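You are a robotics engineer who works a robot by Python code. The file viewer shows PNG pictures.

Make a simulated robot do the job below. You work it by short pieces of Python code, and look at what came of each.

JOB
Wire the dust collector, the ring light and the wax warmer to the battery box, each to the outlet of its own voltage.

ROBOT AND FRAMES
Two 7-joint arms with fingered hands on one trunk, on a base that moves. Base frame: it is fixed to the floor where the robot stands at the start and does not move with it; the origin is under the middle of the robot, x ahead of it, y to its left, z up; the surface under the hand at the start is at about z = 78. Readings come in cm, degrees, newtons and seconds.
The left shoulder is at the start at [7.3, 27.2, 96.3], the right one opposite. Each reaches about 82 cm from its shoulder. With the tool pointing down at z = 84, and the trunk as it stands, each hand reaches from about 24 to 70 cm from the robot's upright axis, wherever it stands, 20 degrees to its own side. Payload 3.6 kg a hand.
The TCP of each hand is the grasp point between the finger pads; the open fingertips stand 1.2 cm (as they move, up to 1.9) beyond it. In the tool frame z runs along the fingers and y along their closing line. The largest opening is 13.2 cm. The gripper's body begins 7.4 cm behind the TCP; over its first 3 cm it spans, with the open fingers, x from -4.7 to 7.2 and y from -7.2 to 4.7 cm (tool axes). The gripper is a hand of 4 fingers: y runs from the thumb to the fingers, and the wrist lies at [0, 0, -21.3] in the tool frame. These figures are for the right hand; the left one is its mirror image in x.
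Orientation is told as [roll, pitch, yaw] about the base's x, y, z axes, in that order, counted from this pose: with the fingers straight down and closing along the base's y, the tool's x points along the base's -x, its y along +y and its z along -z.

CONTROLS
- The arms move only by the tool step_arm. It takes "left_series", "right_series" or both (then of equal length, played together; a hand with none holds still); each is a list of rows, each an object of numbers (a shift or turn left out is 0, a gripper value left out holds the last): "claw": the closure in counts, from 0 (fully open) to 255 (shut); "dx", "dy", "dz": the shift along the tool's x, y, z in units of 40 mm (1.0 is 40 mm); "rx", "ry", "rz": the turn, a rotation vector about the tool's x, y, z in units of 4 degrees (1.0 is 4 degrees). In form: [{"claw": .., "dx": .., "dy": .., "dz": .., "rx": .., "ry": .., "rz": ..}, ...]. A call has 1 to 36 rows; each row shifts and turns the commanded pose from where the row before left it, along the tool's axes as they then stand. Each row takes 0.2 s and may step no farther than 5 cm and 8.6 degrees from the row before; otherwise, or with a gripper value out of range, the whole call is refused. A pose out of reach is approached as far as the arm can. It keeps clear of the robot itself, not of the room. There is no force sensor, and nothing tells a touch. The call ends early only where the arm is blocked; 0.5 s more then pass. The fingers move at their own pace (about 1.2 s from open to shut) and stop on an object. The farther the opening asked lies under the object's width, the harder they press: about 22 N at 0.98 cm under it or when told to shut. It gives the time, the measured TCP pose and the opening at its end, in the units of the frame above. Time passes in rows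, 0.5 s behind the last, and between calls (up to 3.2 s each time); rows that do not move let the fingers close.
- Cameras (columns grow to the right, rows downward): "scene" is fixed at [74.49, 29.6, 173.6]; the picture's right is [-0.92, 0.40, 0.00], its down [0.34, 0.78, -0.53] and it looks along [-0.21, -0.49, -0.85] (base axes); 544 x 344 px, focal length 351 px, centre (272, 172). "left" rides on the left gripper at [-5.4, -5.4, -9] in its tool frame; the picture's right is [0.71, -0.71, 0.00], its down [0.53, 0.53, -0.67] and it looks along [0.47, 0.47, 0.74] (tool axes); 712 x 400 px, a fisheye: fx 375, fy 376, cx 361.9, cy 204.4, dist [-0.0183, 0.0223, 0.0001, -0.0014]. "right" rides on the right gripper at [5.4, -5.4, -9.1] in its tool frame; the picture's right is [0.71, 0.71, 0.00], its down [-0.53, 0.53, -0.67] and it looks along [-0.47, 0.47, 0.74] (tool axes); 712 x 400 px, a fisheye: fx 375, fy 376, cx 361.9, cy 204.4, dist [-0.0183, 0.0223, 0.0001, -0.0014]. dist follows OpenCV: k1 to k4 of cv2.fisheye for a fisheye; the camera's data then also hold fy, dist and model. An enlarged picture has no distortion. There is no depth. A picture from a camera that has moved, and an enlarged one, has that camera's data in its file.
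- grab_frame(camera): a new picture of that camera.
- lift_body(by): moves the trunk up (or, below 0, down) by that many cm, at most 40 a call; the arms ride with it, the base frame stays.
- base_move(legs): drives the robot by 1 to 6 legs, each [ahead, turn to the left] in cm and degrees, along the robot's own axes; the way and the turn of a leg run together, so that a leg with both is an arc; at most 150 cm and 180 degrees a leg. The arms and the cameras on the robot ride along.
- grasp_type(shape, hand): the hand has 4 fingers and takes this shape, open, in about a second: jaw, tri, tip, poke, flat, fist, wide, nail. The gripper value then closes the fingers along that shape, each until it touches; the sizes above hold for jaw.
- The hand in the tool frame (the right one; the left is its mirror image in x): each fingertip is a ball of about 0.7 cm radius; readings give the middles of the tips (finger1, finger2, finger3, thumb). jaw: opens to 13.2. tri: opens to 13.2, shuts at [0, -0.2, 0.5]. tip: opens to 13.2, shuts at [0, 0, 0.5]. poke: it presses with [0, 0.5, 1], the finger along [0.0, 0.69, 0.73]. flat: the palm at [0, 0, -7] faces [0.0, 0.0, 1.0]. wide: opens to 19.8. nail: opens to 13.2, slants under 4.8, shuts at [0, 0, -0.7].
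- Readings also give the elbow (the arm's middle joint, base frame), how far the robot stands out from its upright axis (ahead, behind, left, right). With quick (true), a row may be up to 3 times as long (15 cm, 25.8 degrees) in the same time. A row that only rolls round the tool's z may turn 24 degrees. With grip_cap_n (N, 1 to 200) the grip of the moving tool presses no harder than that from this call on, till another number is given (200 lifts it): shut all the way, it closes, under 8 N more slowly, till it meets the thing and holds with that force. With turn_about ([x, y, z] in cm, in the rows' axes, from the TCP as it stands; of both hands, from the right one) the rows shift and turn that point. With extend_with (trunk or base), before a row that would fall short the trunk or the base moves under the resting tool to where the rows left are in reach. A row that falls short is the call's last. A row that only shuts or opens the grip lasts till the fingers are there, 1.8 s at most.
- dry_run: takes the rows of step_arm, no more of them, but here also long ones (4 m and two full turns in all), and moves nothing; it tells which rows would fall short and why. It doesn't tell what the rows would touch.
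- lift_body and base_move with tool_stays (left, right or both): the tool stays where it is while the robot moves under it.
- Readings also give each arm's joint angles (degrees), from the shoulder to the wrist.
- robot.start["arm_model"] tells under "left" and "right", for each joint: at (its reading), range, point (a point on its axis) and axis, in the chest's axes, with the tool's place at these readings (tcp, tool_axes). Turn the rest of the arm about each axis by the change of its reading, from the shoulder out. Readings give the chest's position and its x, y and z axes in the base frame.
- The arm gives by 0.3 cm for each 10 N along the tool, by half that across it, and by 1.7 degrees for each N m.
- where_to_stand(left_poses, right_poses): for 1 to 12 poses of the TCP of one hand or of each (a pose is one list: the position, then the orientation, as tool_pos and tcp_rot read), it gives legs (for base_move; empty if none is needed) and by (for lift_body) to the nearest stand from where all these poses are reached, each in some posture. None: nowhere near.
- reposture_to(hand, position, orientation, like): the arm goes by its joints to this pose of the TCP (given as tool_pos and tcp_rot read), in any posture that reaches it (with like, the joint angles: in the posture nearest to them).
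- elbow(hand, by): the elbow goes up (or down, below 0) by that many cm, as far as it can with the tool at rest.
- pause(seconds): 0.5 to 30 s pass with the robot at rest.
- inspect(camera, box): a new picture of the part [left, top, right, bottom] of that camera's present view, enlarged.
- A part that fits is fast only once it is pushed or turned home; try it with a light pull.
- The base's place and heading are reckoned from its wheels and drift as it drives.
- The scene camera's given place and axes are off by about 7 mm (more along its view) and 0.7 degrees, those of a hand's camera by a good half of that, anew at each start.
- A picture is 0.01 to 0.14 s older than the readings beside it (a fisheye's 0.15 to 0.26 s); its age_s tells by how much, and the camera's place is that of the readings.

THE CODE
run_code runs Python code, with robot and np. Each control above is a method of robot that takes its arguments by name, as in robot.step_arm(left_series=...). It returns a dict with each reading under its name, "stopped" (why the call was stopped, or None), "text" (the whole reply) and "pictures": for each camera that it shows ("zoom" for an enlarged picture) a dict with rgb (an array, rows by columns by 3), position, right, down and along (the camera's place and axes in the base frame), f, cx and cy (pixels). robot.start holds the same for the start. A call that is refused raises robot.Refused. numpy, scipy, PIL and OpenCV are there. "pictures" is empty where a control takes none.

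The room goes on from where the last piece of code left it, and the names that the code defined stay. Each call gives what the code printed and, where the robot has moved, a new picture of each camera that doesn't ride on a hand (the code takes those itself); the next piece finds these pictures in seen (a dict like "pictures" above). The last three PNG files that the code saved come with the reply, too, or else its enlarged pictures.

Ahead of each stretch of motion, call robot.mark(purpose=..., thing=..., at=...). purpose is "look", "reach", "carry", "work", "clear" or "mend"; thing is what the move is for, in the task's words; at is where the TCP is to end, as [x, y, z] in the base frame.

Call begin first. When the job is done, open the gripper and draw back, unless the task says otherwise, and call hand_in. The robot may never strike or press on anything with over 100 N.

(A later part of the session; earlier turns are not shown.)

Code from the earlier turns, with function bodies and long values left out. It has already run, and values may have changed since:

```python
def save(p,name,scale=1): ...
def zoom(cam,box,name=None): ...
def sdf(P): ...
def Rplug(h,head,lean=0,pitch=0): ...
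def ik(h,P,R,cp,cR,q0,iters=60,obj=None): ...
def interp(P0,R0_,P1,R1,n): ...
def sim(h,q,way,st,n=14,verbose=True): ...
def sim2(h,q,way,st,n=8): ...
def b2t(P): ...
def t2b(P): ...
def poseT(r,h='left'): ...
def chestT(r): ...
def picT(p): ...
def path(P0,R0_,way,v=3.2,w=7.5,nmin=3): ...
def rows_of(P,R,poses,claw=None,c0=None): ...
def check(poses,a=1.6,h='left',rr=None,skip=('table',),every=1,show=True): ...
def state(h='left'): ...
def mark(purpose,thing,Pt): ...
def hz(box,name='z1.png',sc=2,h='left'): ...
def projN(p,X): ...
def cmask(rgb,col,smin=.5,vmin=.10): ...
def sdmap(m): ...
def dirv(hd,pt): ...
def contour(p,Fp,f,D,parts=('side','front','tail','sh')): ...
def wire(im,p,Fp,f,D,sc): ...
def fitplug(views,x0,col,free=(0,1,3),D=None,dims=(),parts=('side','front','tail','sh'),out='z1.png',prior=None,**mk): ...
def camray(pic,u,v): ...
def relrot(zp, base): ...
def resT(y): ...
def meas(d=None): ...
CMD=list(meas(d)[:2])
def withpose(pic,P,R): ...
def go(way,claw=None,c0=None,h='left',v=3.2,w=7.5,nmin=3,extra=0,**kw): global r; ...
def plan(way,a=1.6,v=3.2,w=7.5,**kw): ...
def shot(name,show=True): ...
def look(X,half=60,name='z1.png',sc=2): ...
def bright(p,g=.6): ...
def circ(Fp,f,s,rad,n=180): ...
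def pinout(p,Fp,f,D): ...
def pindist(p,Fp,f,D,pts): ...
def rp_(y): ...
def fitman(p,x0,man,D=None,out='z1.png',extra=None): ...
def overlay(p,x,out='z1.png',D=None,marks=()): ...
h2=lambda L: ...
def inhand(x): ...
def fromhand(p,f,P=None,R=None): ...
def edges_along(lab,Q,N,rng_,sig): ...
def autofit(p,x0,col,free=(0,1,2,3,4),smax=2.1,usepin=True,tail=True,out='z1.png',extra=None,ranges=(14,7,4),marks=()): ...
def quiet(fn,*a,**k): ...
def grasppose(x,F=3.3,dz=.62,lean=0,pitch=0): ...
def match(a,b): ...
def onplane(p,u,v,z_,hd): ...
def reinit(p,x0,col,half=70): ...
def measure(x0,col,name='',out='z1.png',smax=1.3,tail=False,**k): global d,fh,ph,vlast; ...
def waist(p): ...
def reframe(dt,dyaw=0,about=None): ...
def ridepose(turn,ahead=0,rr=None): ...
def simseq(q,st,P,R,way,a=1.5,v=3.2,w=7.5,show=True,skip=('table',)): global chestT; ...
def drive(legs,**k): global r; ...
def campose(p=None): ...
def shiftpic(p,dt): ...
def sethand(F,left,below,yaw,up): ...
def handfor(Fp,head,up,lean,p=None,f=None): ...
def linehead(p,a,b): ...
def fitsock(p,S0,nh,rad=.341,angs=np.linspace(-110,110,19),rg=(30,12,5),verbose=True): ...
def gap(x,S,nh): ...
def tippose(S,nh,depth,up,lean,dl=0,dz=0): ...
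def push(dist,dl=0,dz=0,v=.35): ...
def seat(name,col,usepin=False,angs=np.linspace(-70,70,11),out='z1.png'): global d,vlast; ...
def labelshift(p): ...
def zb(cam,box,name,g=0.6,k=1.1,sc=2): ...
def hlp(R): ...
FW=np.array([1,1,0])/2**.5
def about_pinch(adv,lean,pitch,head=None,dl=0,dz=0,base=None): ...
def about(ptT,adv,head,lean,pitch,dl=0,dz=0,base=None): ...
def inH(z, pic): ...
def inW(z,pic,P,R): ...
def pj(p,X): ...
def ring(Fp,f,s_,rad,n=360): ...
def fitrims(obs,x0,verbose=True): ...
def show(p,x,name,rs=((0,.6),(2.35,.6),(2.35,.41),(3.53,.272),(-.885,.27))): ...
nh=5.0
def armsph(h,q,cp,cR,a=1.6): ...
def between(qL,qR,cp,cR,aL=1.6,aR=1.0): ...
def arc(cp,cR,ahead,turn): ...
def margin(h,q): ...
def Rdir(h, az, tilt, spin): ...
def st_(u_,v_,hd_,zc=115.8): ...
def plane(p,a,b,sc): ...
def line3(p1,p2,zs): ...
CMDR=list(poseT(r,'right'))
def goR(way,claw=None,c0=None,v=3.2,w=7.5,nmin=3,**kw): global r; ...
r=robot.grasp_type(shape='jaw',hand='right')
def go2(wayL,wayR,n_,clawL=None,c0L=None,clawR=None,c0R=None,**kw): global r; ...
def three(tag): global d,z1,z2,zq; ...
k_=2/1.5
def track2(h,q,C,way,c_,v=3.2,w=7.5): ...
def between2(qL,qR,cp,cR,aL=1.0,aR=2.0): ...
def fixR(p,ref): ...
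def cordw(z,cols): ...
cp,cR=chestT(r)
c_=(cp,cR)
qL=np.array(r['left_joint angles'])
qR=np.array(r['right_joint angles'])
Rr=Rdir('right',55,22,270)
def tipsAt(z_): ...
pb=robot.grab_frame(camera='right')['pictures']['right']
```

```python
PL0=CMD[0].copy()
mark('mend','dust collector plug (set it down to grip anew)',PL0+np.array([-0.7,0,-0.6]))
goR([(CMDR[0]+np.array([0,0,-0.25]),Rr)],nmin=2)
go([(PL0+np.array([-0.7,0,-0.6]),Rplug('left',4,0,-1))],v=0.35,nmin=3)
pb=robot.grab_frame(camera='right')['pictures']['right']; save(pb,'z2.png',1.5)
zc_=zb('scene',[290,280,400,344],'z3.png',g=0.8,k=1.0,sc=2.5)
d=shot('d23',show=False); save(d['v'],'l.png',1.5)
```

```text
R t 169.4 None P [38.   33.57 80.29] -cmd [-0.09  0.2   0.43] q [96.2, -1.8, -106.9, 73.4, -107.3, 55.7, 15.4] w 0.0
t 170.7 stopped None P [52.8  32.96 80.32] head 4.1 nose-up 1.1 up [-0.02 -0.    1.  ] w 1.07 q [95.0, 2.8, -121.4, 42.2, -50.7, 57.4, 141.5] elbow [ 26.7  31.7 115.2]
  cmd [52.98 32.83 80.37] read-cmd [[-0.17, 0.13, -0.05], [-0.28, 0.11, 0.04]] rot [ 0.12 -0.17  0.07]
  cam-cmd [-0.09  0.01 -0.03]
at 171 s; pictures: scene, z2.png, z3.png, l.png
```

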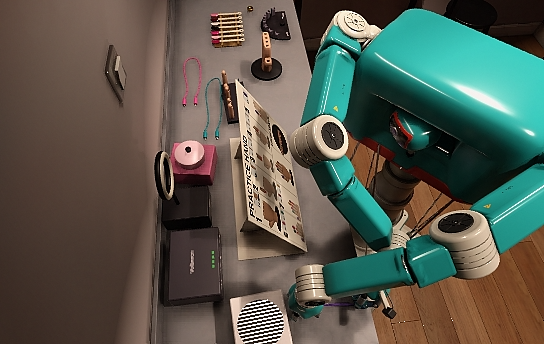

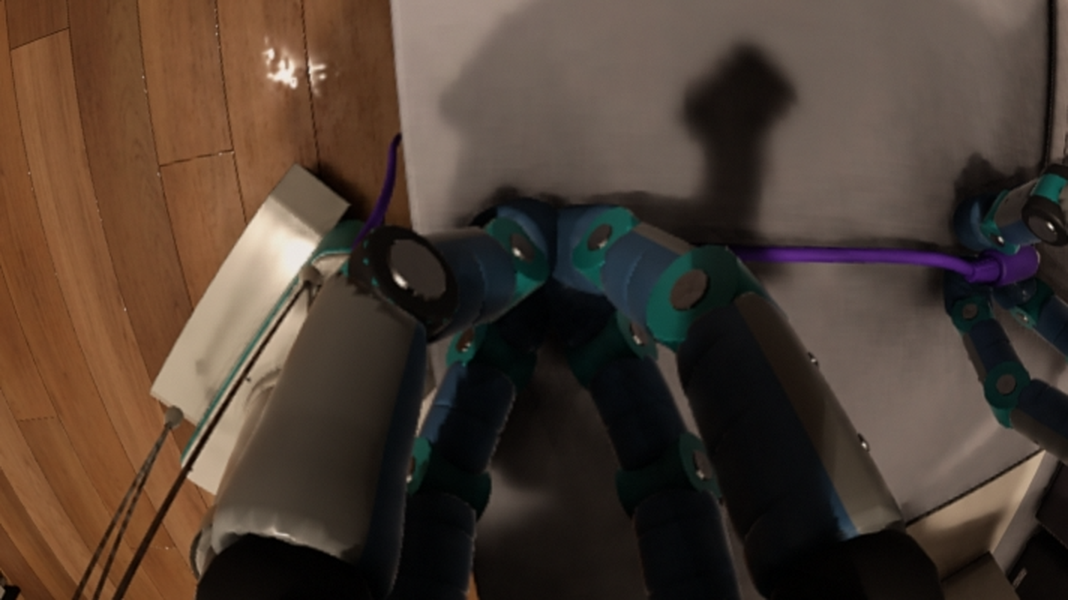

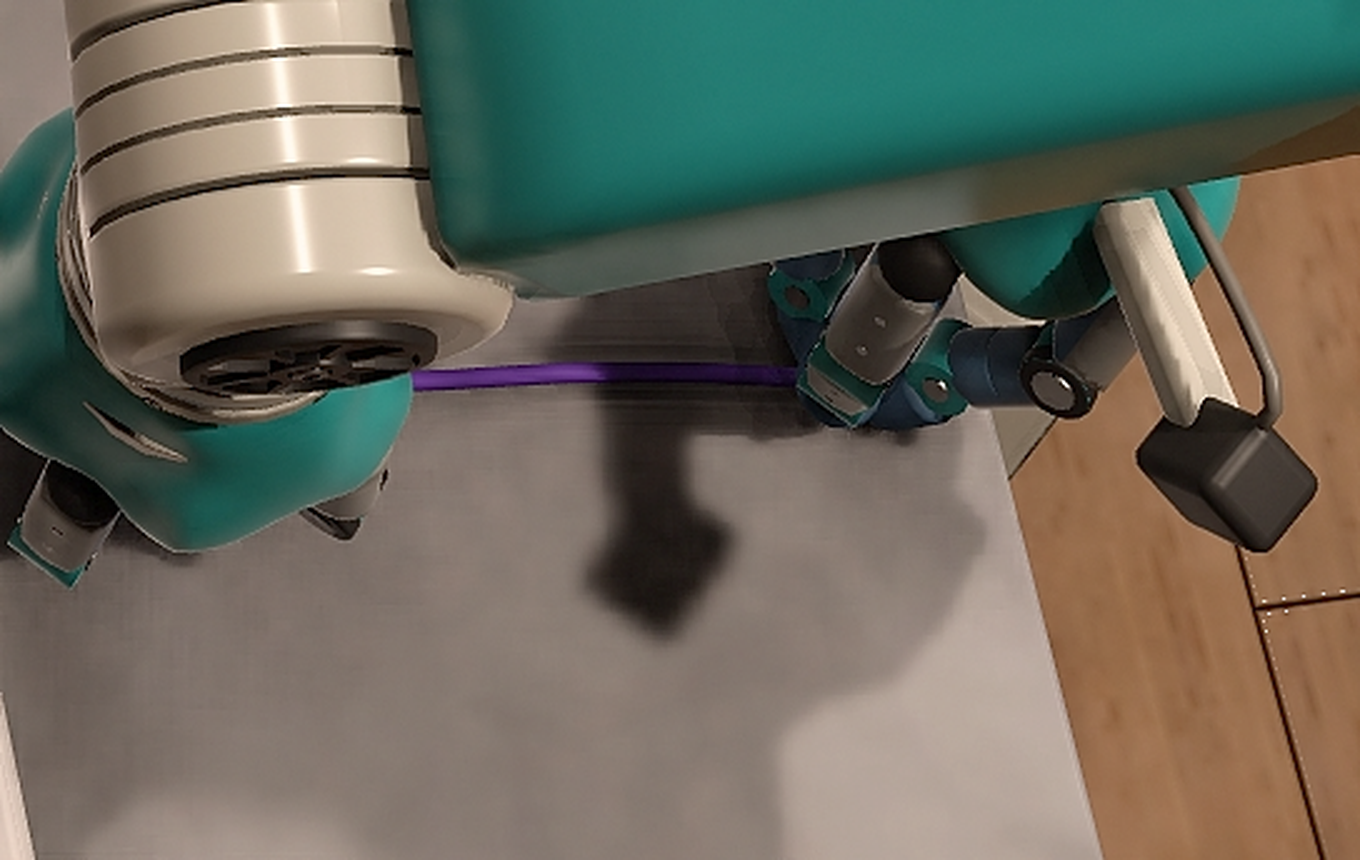

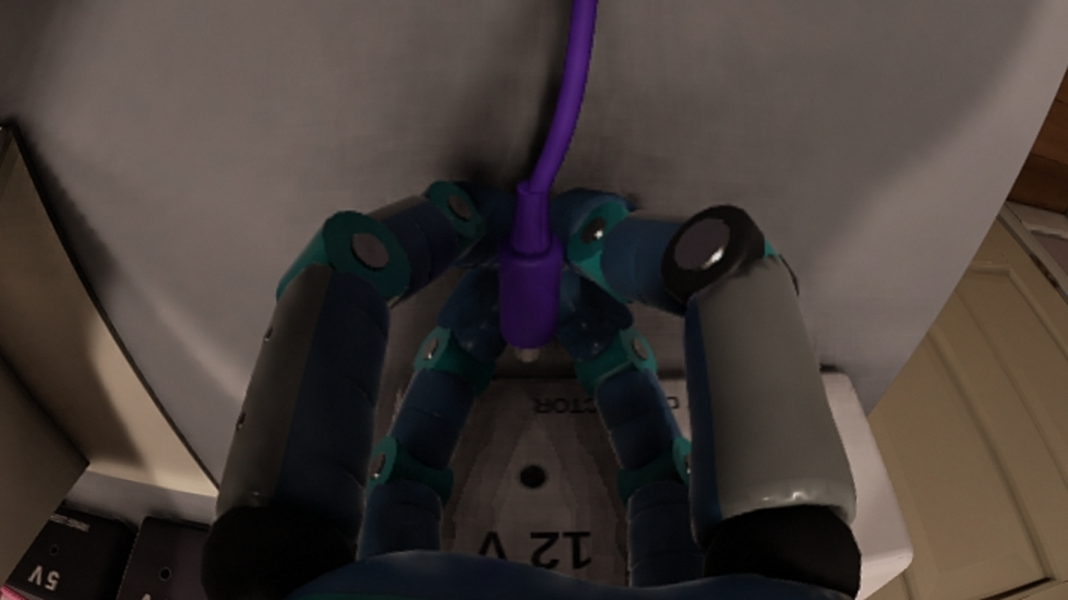

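```python
go([(CMD[0]+np.array([0.3,0,-0.1]),CMD[1])],claw=192,c0=228,nmin=5)
d=shot('d24',show=False); save(d['v'],'l.png',1.5)
z1=zb('left',[318,120,398,220],'z1.png',g=0.55,k=1.2,sc=1.5)
z2=zb('left',[318,170,398,270],'z2.png',g=0.55,k=1.2,sc=1.5)
```

```text
t 172.6 stopped None P [53.17 32.87 80.16] head 4.1 nose-up 1.1 up [-0.02 -0.    1.  ] w 3.24 q [94.4, 1.9, -121.2, 40.0, -50.5, 58.3, 140.7] elbow [ 26.8  31.1 114.8]
  cmd [53.28 32.83 80.27] read-cmd [[-0.11, 0.04, -0.11], [-0.28, 0.11, 0.09]] rot [ 0.15 -0.19  0.12]
  cam-cmd [-0.03  0.09  0.14]
at 173 s; pictures: scene, l.png, z1.png, z2.png
```

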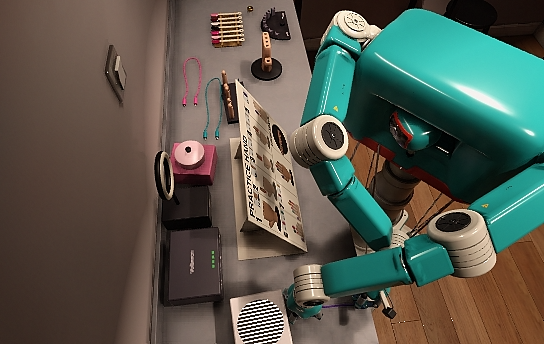

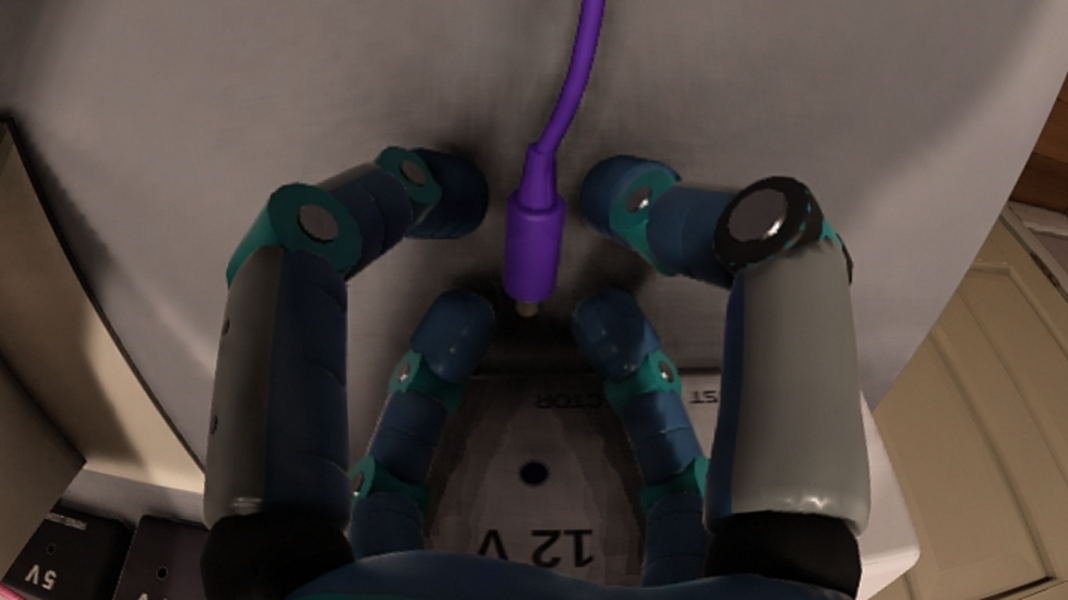

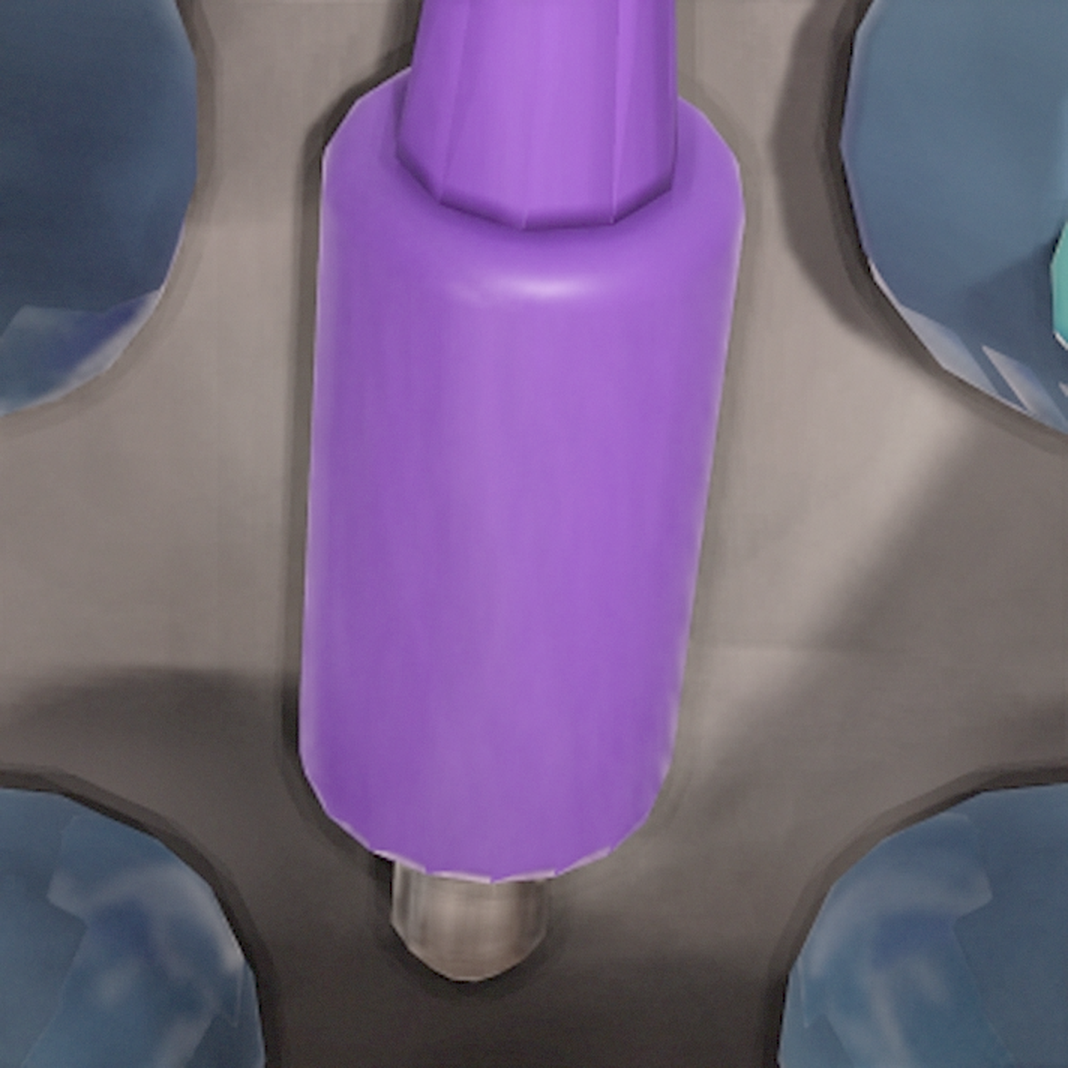

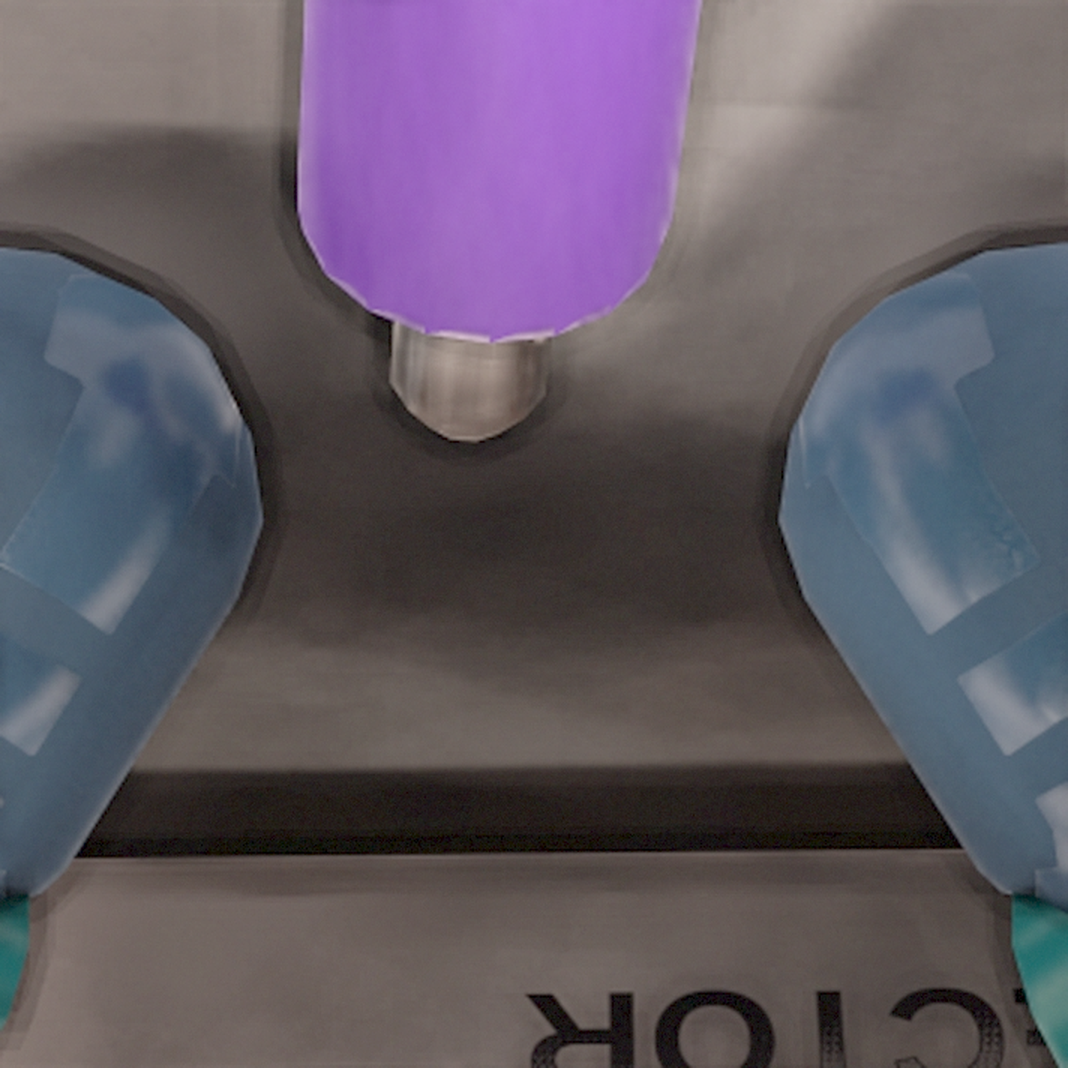

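```python
Pm,Rm=meas(d)[:2]
A1=inW(z1,d['pic'],Pm,Rm)
obs=[(A1,0,0.6,k_*np.array([(300,750),(307,780),(327,815),(372,852),(428,873),(492,882),(555,875),(612,851),(652,812),(670,765)])),
     (A1,2.35,0.41,k_*np.array([(398,155),(441,202),(524,228),(612,222),(673,188)]))]
x=fitrims(obs,np.array([54.6,32.9,79.5,0,0]))
show(A1,x,'z1.png')
for s_ in (0,2.35,3.53):
    t_=(x[:3]-s_*dirv(x[3],x[4])-Pm)@Rm; print(s_,t_@FW,t_[2])
print(Pm, grasppose(x,F=3.05,dz=.5,pitch=-1))
```

```text
[54.   32.87 79.44 -0.58 -2.24] [1. 2. 1. 2. 1. 1. 0. 1. 2. 2. 1. 1. 0. 1. 1.]
0 0.8368483063012452 0.8860919026375745
2.35 -1.5010872716573356 0.7451810743432681
3.53 -2.6750293916535535 0.6744258499231496
[53.14 32.91 80.31] (array([50.94, 32.9 , 79.92]), array([[ 0.71,  0.7 ,  0.02],
       [ 0.7 , -0.71, -0.  ],
       [ 0.01,  0.01, -1.  ]]))
at 173 s; pictures: z1.png
```

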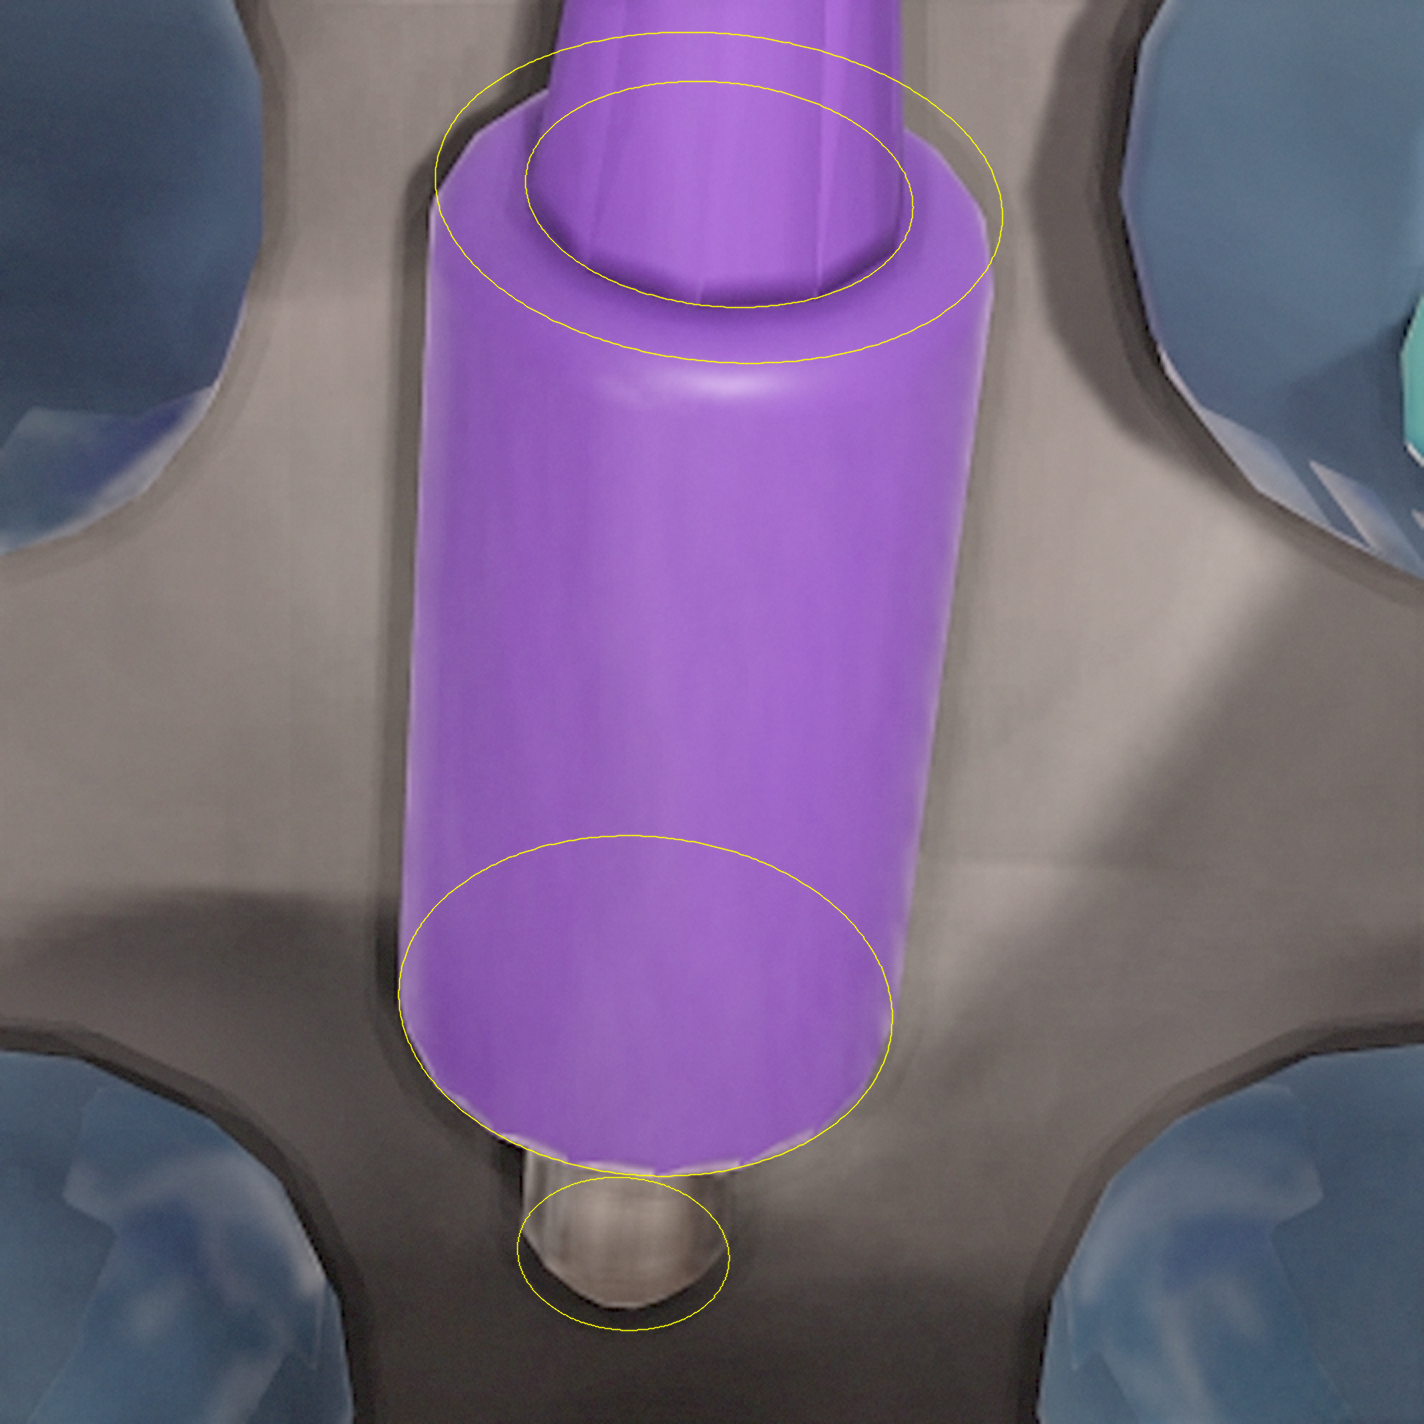

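```python
cp,cR=chestT(r); c_=(cp,cR); qL=np.array(r['left_joint angles']); qR=np.array(r['right_joint angles'])
xT=x.copy(); xT[2]=79.5; xT[4]=0; xT[0]-=0.05
Pg,Rg=grasppose(xT,F=3.05,dz=.5,pitch=-1)
q3,e3=ik('left',Pg,Rg,*c_,qL); print(Pg,between2(q3,qR,*c_,aL=2,aR=0.7))
A=armsph('left',q3,*c_,2);B=armsph('right',qR,*c_,0.7)
print(A[43:45],B[36:45])
```

```text
[50.89 32.9  79.98] (1.0, 'cam', 'palm')
[[42.23 32.99 89.93  1.7 ]
 [44.77 32.96 90.27  1.  ]] [[37.58 32.36 89.64  2.  ]
 [37.7  28.86 88.5   2.  ]
 [34.11 29.01 87.7   2.  ]
 [34.   32.5  88.84  2.  ]
 [35.41 30.06 90.52  3.7 ]
 [34.64 28.98 93.76  3.2 ]
 [33.88 27.9  97.    3.2 ]
 [35.34 38.4  92.32  1.7 ]
 [35.35 35.89 91.81  1.  ]]
at 173 s; pictures: none, as the robot has not moved
```

```python
mark('reach','dust collector plug',Pg)
go([(Pg+np.array([0.3,0,0.45]),Rg),(Pg,Rg)],claw=195,c0=192,v=0.7)
d=shot('d25',show=False)
z1=zb('left',[318,170,398,270],'z1.png',g=0.55,k=1.2,sc=1.5)
z2=zb('left',[318,110,398,210],'z2.png',g=0.55,k=1.2,sc=1.5)
print(r['left_fingertips'])
```

```text
t 174.3 stopped None P [50.84 32.94 80.1 ] head -0.4 nose-up 1.0 up [-0.02 -0.    1.  ] w 3.12 q [97.2, 7.1, -122.3, 52.6, -52.6, 53.1, 141.3] elbow [ 26.3  33.4 116.8]
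  cmd [50.89 32.9  79.98] read-cmd [[-0.05, 0.04, 0.12], [-0.2, 0.07, 0.26]] rot [ 0.21 -0.04  0.12]
  cam-cmd [-0.05  0.01  0.25]
[[-2.14, 0.01, 0.57], [-0.1, 2.22, 0.41], [2.19, 0.01, 0.47], [-0.01, -2.19, 0.49]]
at 174 s; pictures: scene, z1.png, z2.png
```

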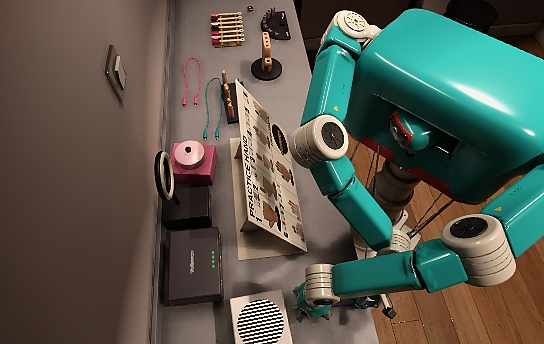

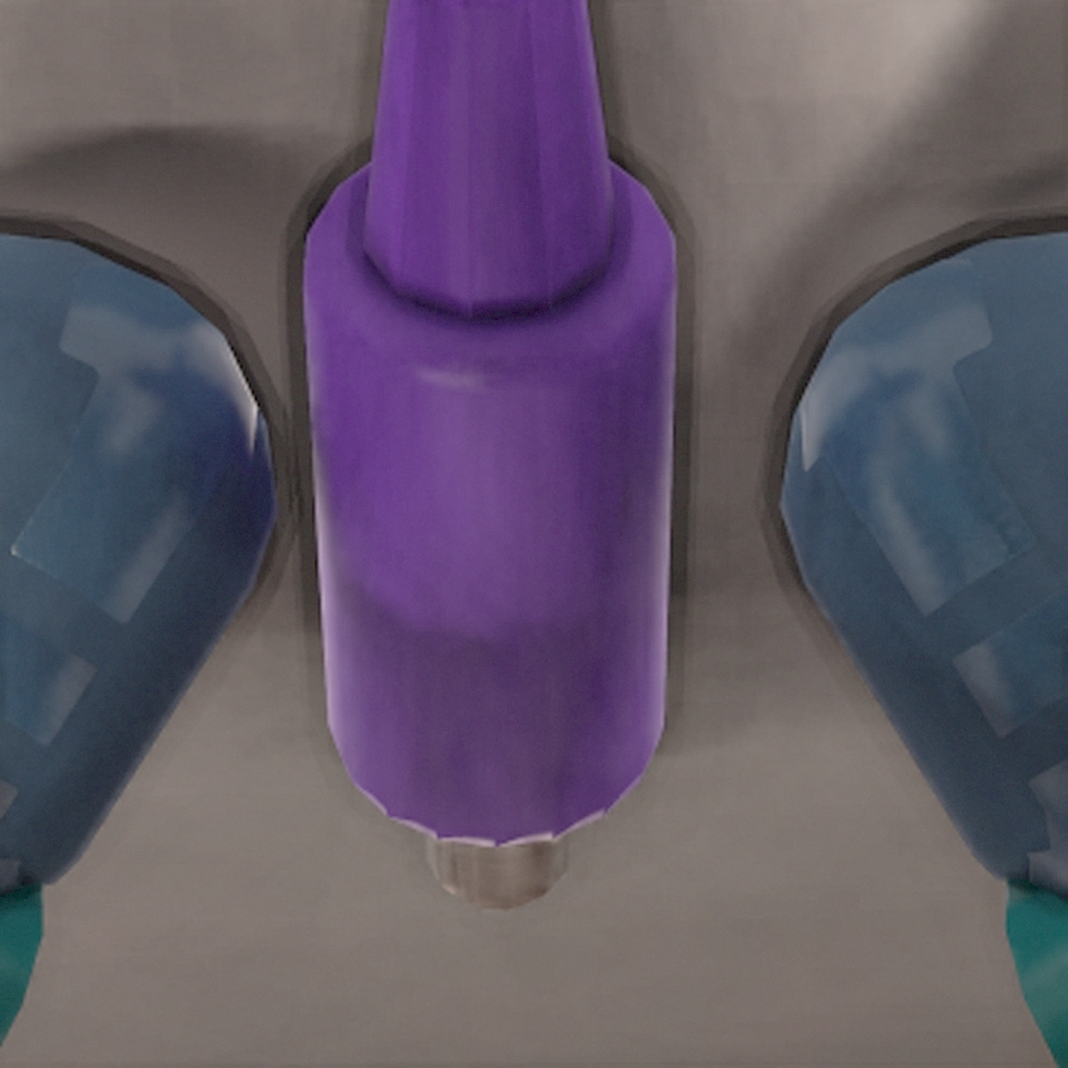

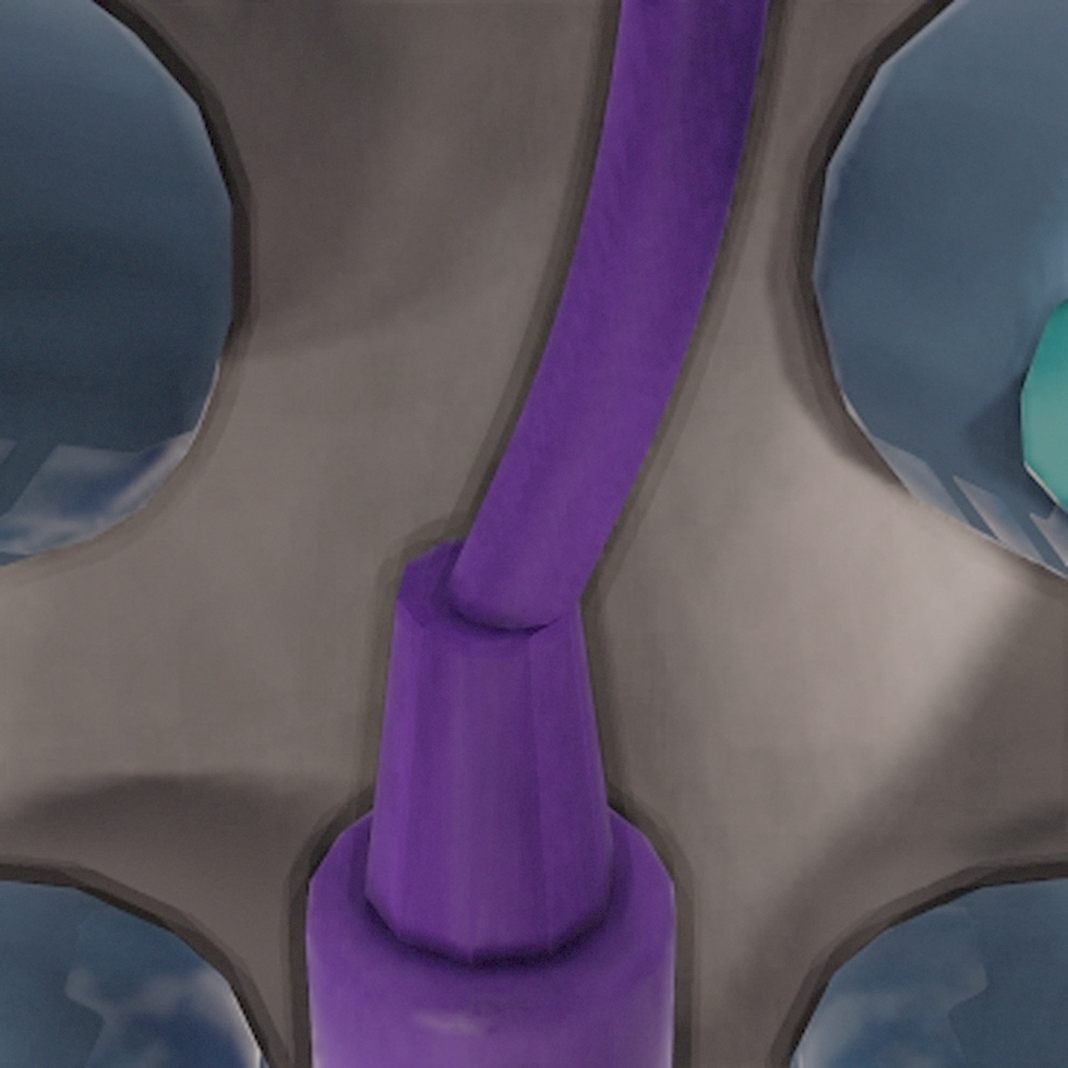

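```python
Pg2=CMD[0]+np.array([0,-0.1,0])
go([(Pg2,Rg)],claw=205,c0=200,nmin=1)
go([(Pg2,Rg)],claw=232,c0=232,nmin=3,grip_cap_n=7)
print(r['left_fingertips'])
mark('carry','dust collector plug',Pg2+np.array([0,0,3.3]))
go([(Pg2+np.array([-0.35,0,2.2]),Rg)],v=0.8)
print(r['left_fingertips'])
d=shot('d26',show=False)
z1=zb('left',[318,160,398,260],'z1.png',g=0.55,k=1.2,sc=1.5)
z2=zb('left',[318,110,398,210],'z2.png',g=0.55,k=1.2,sc=1.5)
save(d['v'],'l.png',1.5)
```

```text
t 175.6 stopped None P [50.9  32.87 80.04] head -0.4 nose-up 0.9 up [-0.02 -0.    1.  ] w 2.41 q [97.2, 7.0, -122.3, 52.7, -52.6, 53.1, 141.5] elbow [ 25.8  33.4 117. ]
  cmd [50.89 32.8  79.98] read-cmd [[0.0, 0.07, 0.06], [-0.23, 0.03, 0.2]] rot [0.22 0.05 0.14]
t 176.8 stopped None P [50.92 32.89 80.05] head -0.4 nose-up 1.1 up [-0.02 -0.    1.  ] w 1.55 q [97.2, 7.0, -122.3, 52.7, -52.6, 53.0, 141.5] elbow [ 25.8  33.4 117. ]
  cmd [50.89 32.8  79.98] read-cmd [[0.03, 0.09, 0.07], [-0.2, 0.02, 0.2]] rot [ 0.21 -0.07  0.14]
[[-1.03, 0.02, 0.23], [0.02, 1.44, 0.49], [1.46, 0.04, 0.44], [-0.04, -1.14, 0.34]]
t 178.3 stopped None P [50.54 32.9  82.19] head -0.4 nose-up 0.9 up [-0.02 -0.    1.  ] w 1.48 q [100.4, 9.5, -122.0, 57.6, -52.3, 52.9, 143.1] elbow [ 25.6  34.2 119. ]
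  cmd [50.54 32.8  82.18] read-cmd [[-0.0, 0.1, 0.01], [-0.31, -0.0, 0.08]] rot [0.21 0.05 0.17]
[[-1.13, 0.04, 0.4], [-0.02, 1.49, 0.63], [1.57, 0.01, 0.62], [0.01, -1.14, 0.36]]
  cam-cmd [-0.15  0.01  0.06]
at 178 s; pictures: scene, z1.png, z2.png, l.png
```

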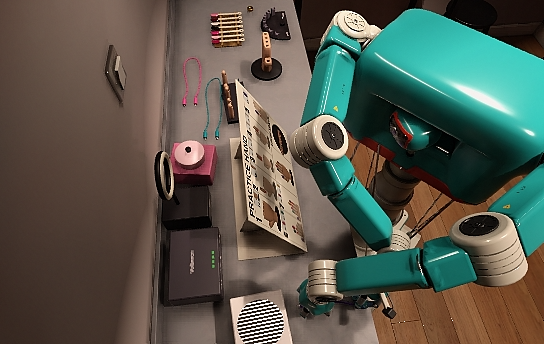

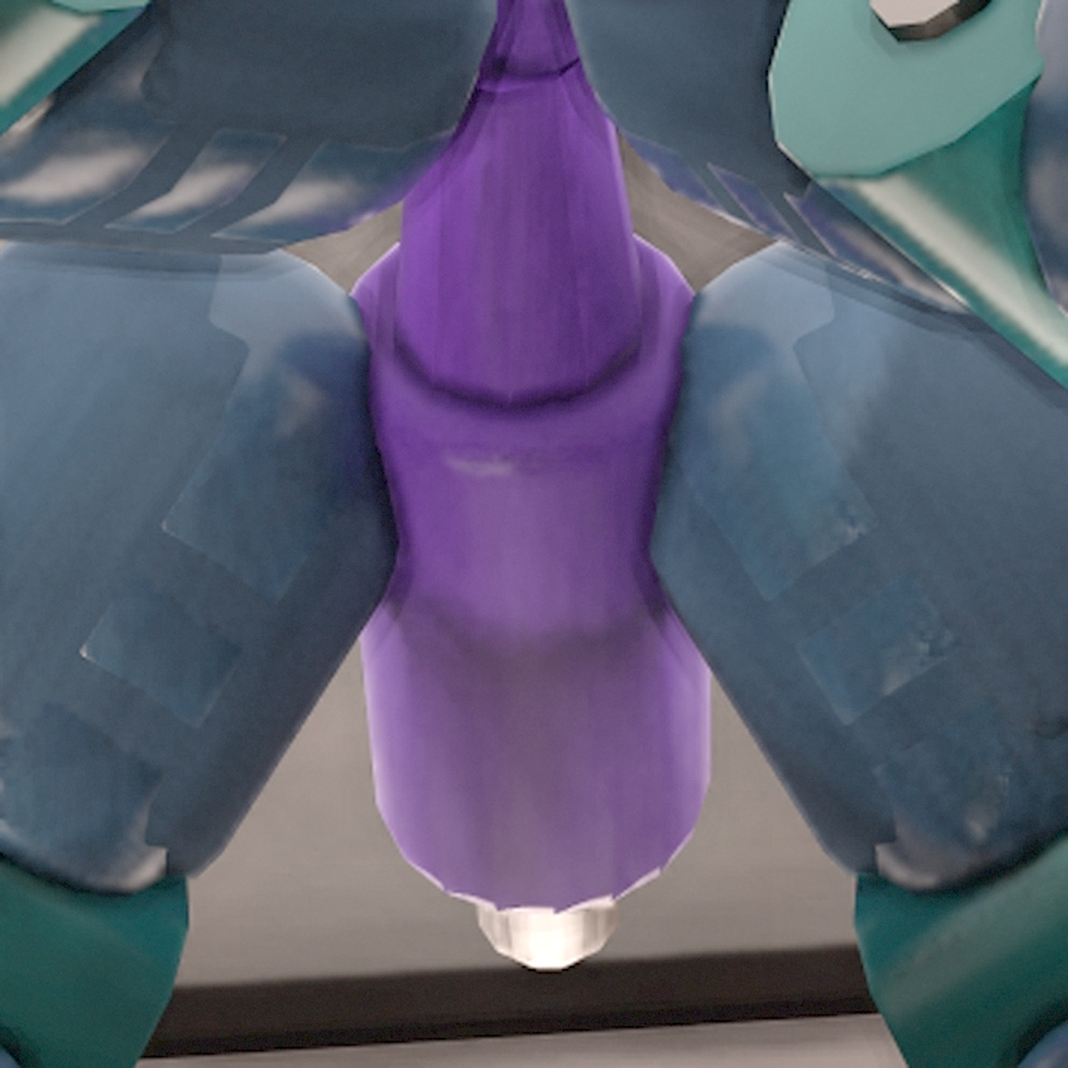

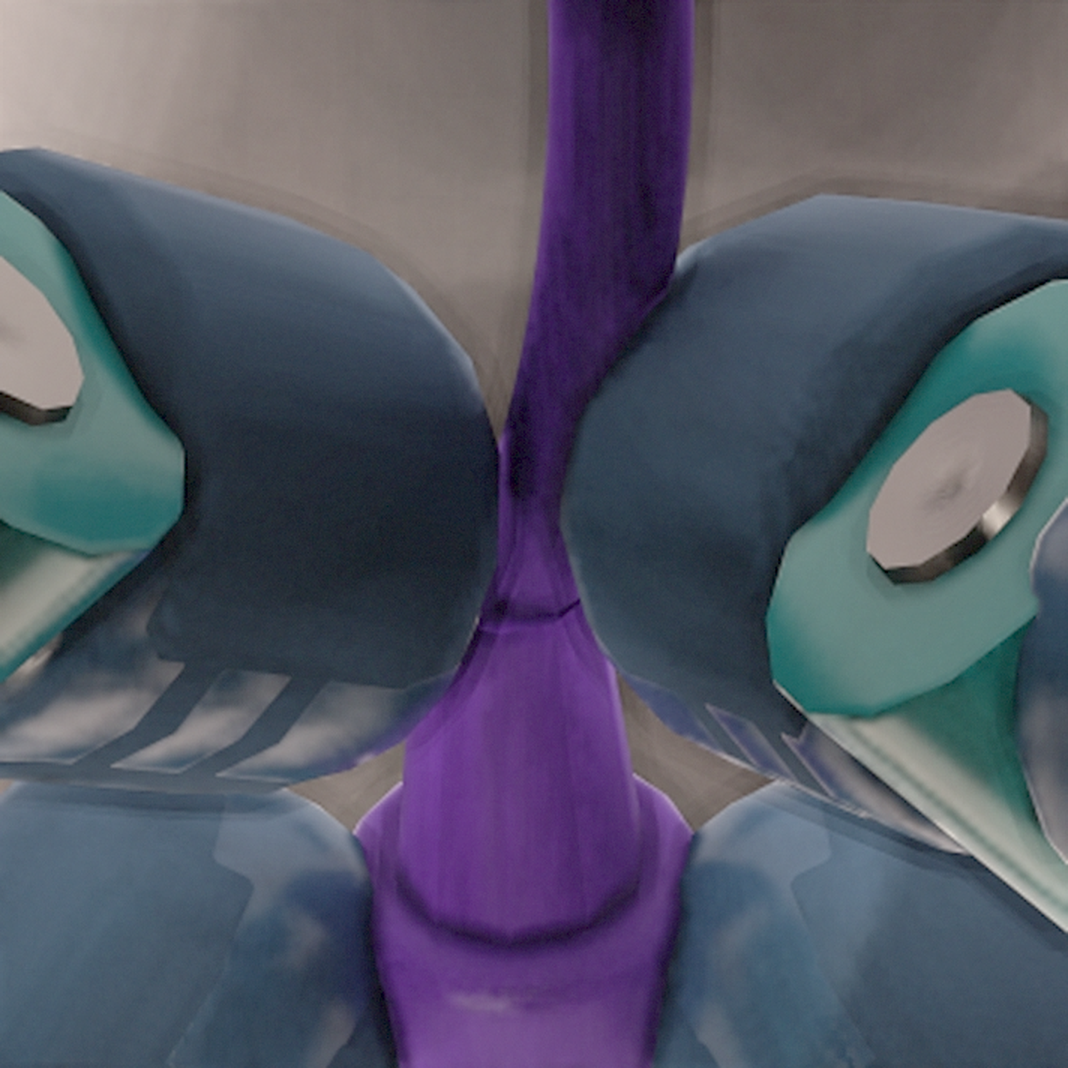

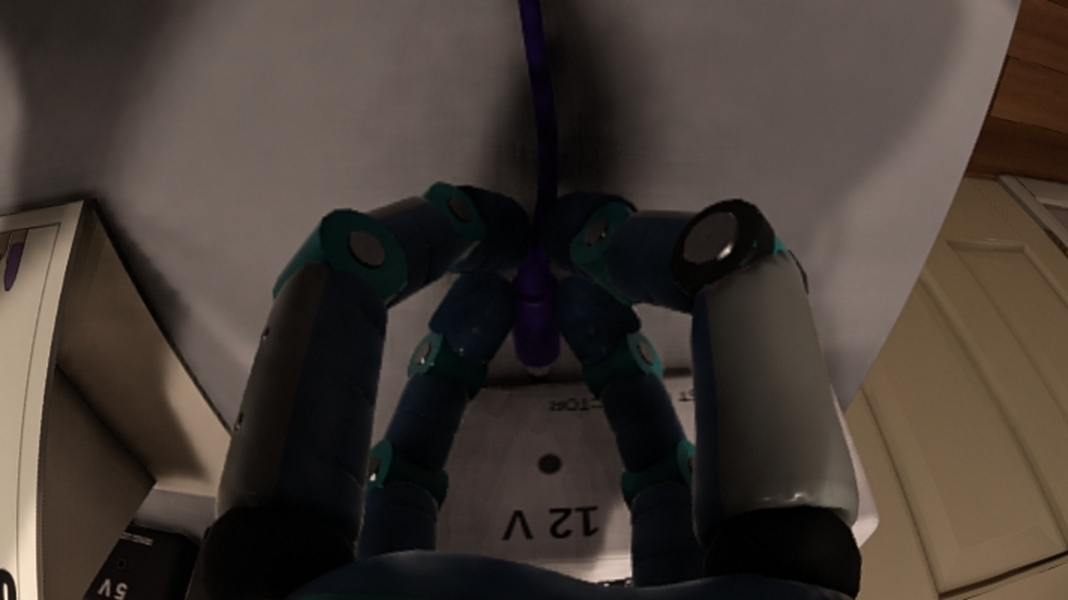

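```python
Pm,Rm=meas(d)[:2]
A1=inW(z1,d['pic'],Pm,Rm)
obs=[(A1,0,0.6,k_*np.array([(376,797),(403,857),(445,891),(498,908),(555,911),(612,900),(660,871),(693,830),(709,780)])),
     (A1,2.35,0.41,k_*np.array([(397,345),(435,390),(510,408),(585,398),(637,360)]))]
x=fitrims(obs,np.array([53.6,32.9,81.4,0,0]))
def rel(x,Pm,Rm):
    p_=(x[:3]-Pm)@Rm; f_=dirv(x[3],x[4])@Rm
    print('in hand F %.2f left %.2f below %.2f yaw %.1f up %.1f'%(p_@FW,p_@LFv,p_[2],np.degrees(np.arctan2(f_@LFv,f_@FW)),-np.degrees(np.arcsin(f_[2]))))
    return p_,f_
LFv=np.array([1,-1,0])/2**.5
ph,fh=rel(x,Pm,Rm)
z3=zoom('left',[325,265,405,345]); A3=inW(z3,d['pic'],Pm,Rm)
S3=fitsock(A3,np.array([57.6,33.1,82.22]),nh)
cp,cR=chestT(r); c_=(cp,cR); qL=np.array(r['left_joint angles']); qR=np.array(r['right_joint angles'])
RrT=Rdir('right',50,14,270); PtopC=np.array([66.6,34.37,86.1])
wayR=[(CMDR[0]+np.array([0,-1,4]),CMDR[1]),(np.array([38,22,88]),Rdir('right',60,24,270)),(np.array([43,11,99]),Rdir('right',60,20,270)),(np.array([56,10,113]),Rdir('right',50,14,270)),(np.array([66,24,111]),RrT),(PtopC+np.array([0.5,-1,14]),RrT),(PtopC+np.array([0,0,3]),RrT)]
qs,em=track2('right',qR,CMDR,wayR,c_,w=12)
qLf,_=ik('left',np.array([53.6,32.9,83.3]),Rplug('left',4,1,-7),*c_,qL)
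print(em,[between2(qL,q,*c_,aR=0.8)[0] for q in qs],[between2(qLf,q,*c_,aR=0.8)[0] for q in qs])
check(path(*CMDR,wayR,3.2,12),a=0.8,h='right')
```

```text
[53.43 32.89 81.34  0.77 -4.5 ] [1. 0. 1. 1. 1. 2. 0. 2. 1. 0. 2. 3. 1. 1.]
in hand F 3.03 left 0.07 below 0.94 yaw 1.2 up -5.5
socket [57.59 33.2  82.22] score 0.81
0.008071494548572452 [0.5, 0.3, 0.1, 1.9, 5.0, 6.9, 7.3, 8.2, 9.5, 10.7, 11.5, 12.0, 13.2, 15.0, 17.0, 18.5, 19.3, 19.3, 18.2, 16.6, 15.1, 14.0, 13.0, 11.7, 10.4, 9.6, 9.3, 8.5, 8.0, 7.6, 7.4, 7.0] [2.7, 2.5, 2.1, 2.9, 5.5, 7.5, 7.9, 8.6, 9.7, 10.8, 11.5, 11.9, 12.9, 14.6, 16.6, 18.2, 19.0, 18.9, 17.7, 15.9, 14.2, 12.9, 11.8, 10.4, 9.1, 8.3, 8.0, 7.2, 6.8, 6.5, 6.1, 5.7]
rows 32 ikerr 0.01 limit margin 4 q [  93.   15. -102.   37.  -74.   62.  -51.] elbow [ 56.   3. 117.] [(2.4, ('dust', 'fing'), 31), (4.4, ('poster', 'fore'), 31), (5.6, ('poster', 'fing'), 20), (7.2, ('bat', 'fing'), 31), (9.0, ('poster', 'palm'), 31)]
at 178 s; pictures: 340_zoom.png
```

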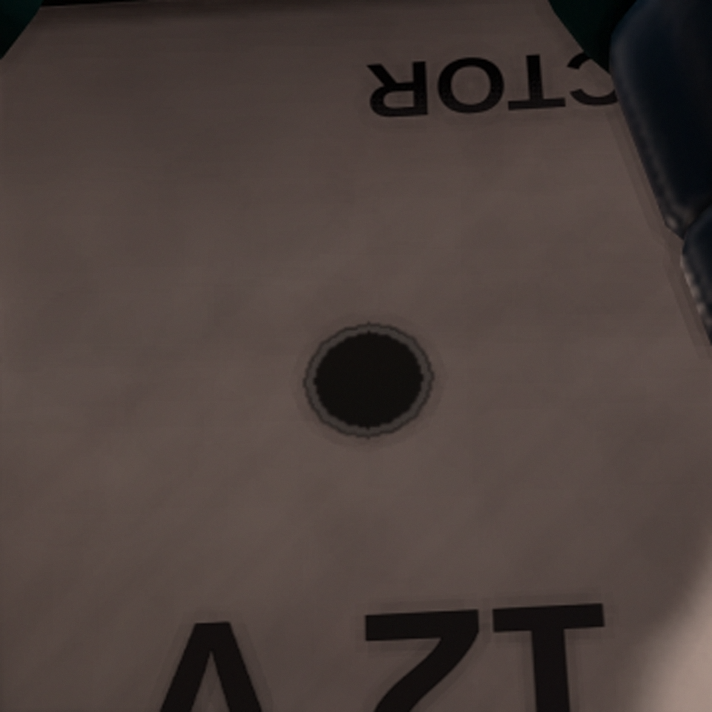

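```python
def handAt(tipgap,R,S,dl=0,dz=0):
    # hand position for which the pin's tip stands tipgap before the face, on the socket's axis
    n_=dirv(nh,0); l_=np.array([-n_[1],n_[0],0])
    return S-tipgap*n_+dl*l_+np.array([0,0,dz])-R@(ph+0.885*fh)
def both(psL,psR,clL=None,clR=None,**kw):
    global r
    n_=max(len(psL),len(psR))
    psL=list(psL)+[psL[-1]]*(n_-len(psL)); psR=list(psR)+[psR[-1]]*(n_-len(psR))
    rl=rows_of(CMD[0],CMD[1],psL); rr=rows_of(CMDR[0],CMDR[1],psR)
    for rows,cl in ((rl,clL),(rr,clR)):
        if cl:
            for i,c1 in cl.items(): rows[i]['claw']=c1
    for i in range(0,n_,36):
        r=robot.step_arm(left_series=rl[i:i+36],right_series=rr[i:i+36],**kw)
        if r['stopped']: print('STOPPED',r['stopped']); break
    CMD[0],CMD[1]=np.array(psL[-1][0],float),psL[-1][1]; CMDR[0],CMDR[1]=np.array(psR[-1][0],float),psR[-1][1]
    for h_,C in (('left',CMD),('right',CMDR)):
        P,R=poseT(r,h_); print(h_,'t',r['clock'],r['stopped'],'P',P.round(2),'-cmd',(P-C[0]).round(2),'q',r[h_+'_joint angles'],'w',r[h_+'_grip_width'])
Sx=S3.copy()
RL=Rplug('left',3.8,1,-6); PLa=handAt(0.8,RL,Sx)
print(PLa)
psL=[(CMD[0],CMD[1])]*3+path(*CMD,[(PLa,RL)],0.6,2.5)
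P1_=CMDR[0]+np.array([-0.2,-0.2,1.5])
psR=[(CMDR[0]+np.array([0,0,0.6]),CMDR[1]),(CMDR[0]+np.array([-0.1,0,1.1]),CMDR[1]),(P1_,CMDR[1])]
wayR[0]=(CMDR[0]+np.array([-0.8,-2.5,4]),CMDR[1])
psR+=path(P1_,CMDR[1],wayR,3.2,12)
print(len(psL),len(psR))
mark('reach','dust collector (to steady it)',wayR[-1][0])
both(psL,psR,clR={0:228,8:245})
d=shot('d27',show=False)
z1=zb('left',[318,180,398,280],'z1.png',g=0.55,k=1.2,sc=1.5)
zq=zb('scene',[250,280,320,330],'z3.png',g=0.8,k=1.0,sc=2.5)
print(r['left_fingertips'])
```

```text
[52.81 32.79 82.83]
9 34
left t 185.8 None P [52.7  32.93 82.79] -cmd [-0.11  0.14 -0.04] q [100.4, 9.4, -121.5, 56.3, -52.3, 48.7, 146.6] w 1.27
right t 185.8 None P [66.78 34.32 89.1 ] -cmd [ 0.18 -0.05  0.  ] q [91.7, 16.1, -96.9, 39.3, -79.4, 62.9, -49.6] w 0.56
  cam-cmd [-0.13  0.05  0.08]
[[-1.2, -0.01, 0.49], [0.03, 1.39, 0.63], [1.43, -0.02, 0.64], [0.07, -1.28, 0.53]]
at 186 s; pictures: scene, z1.png, z3.png
```

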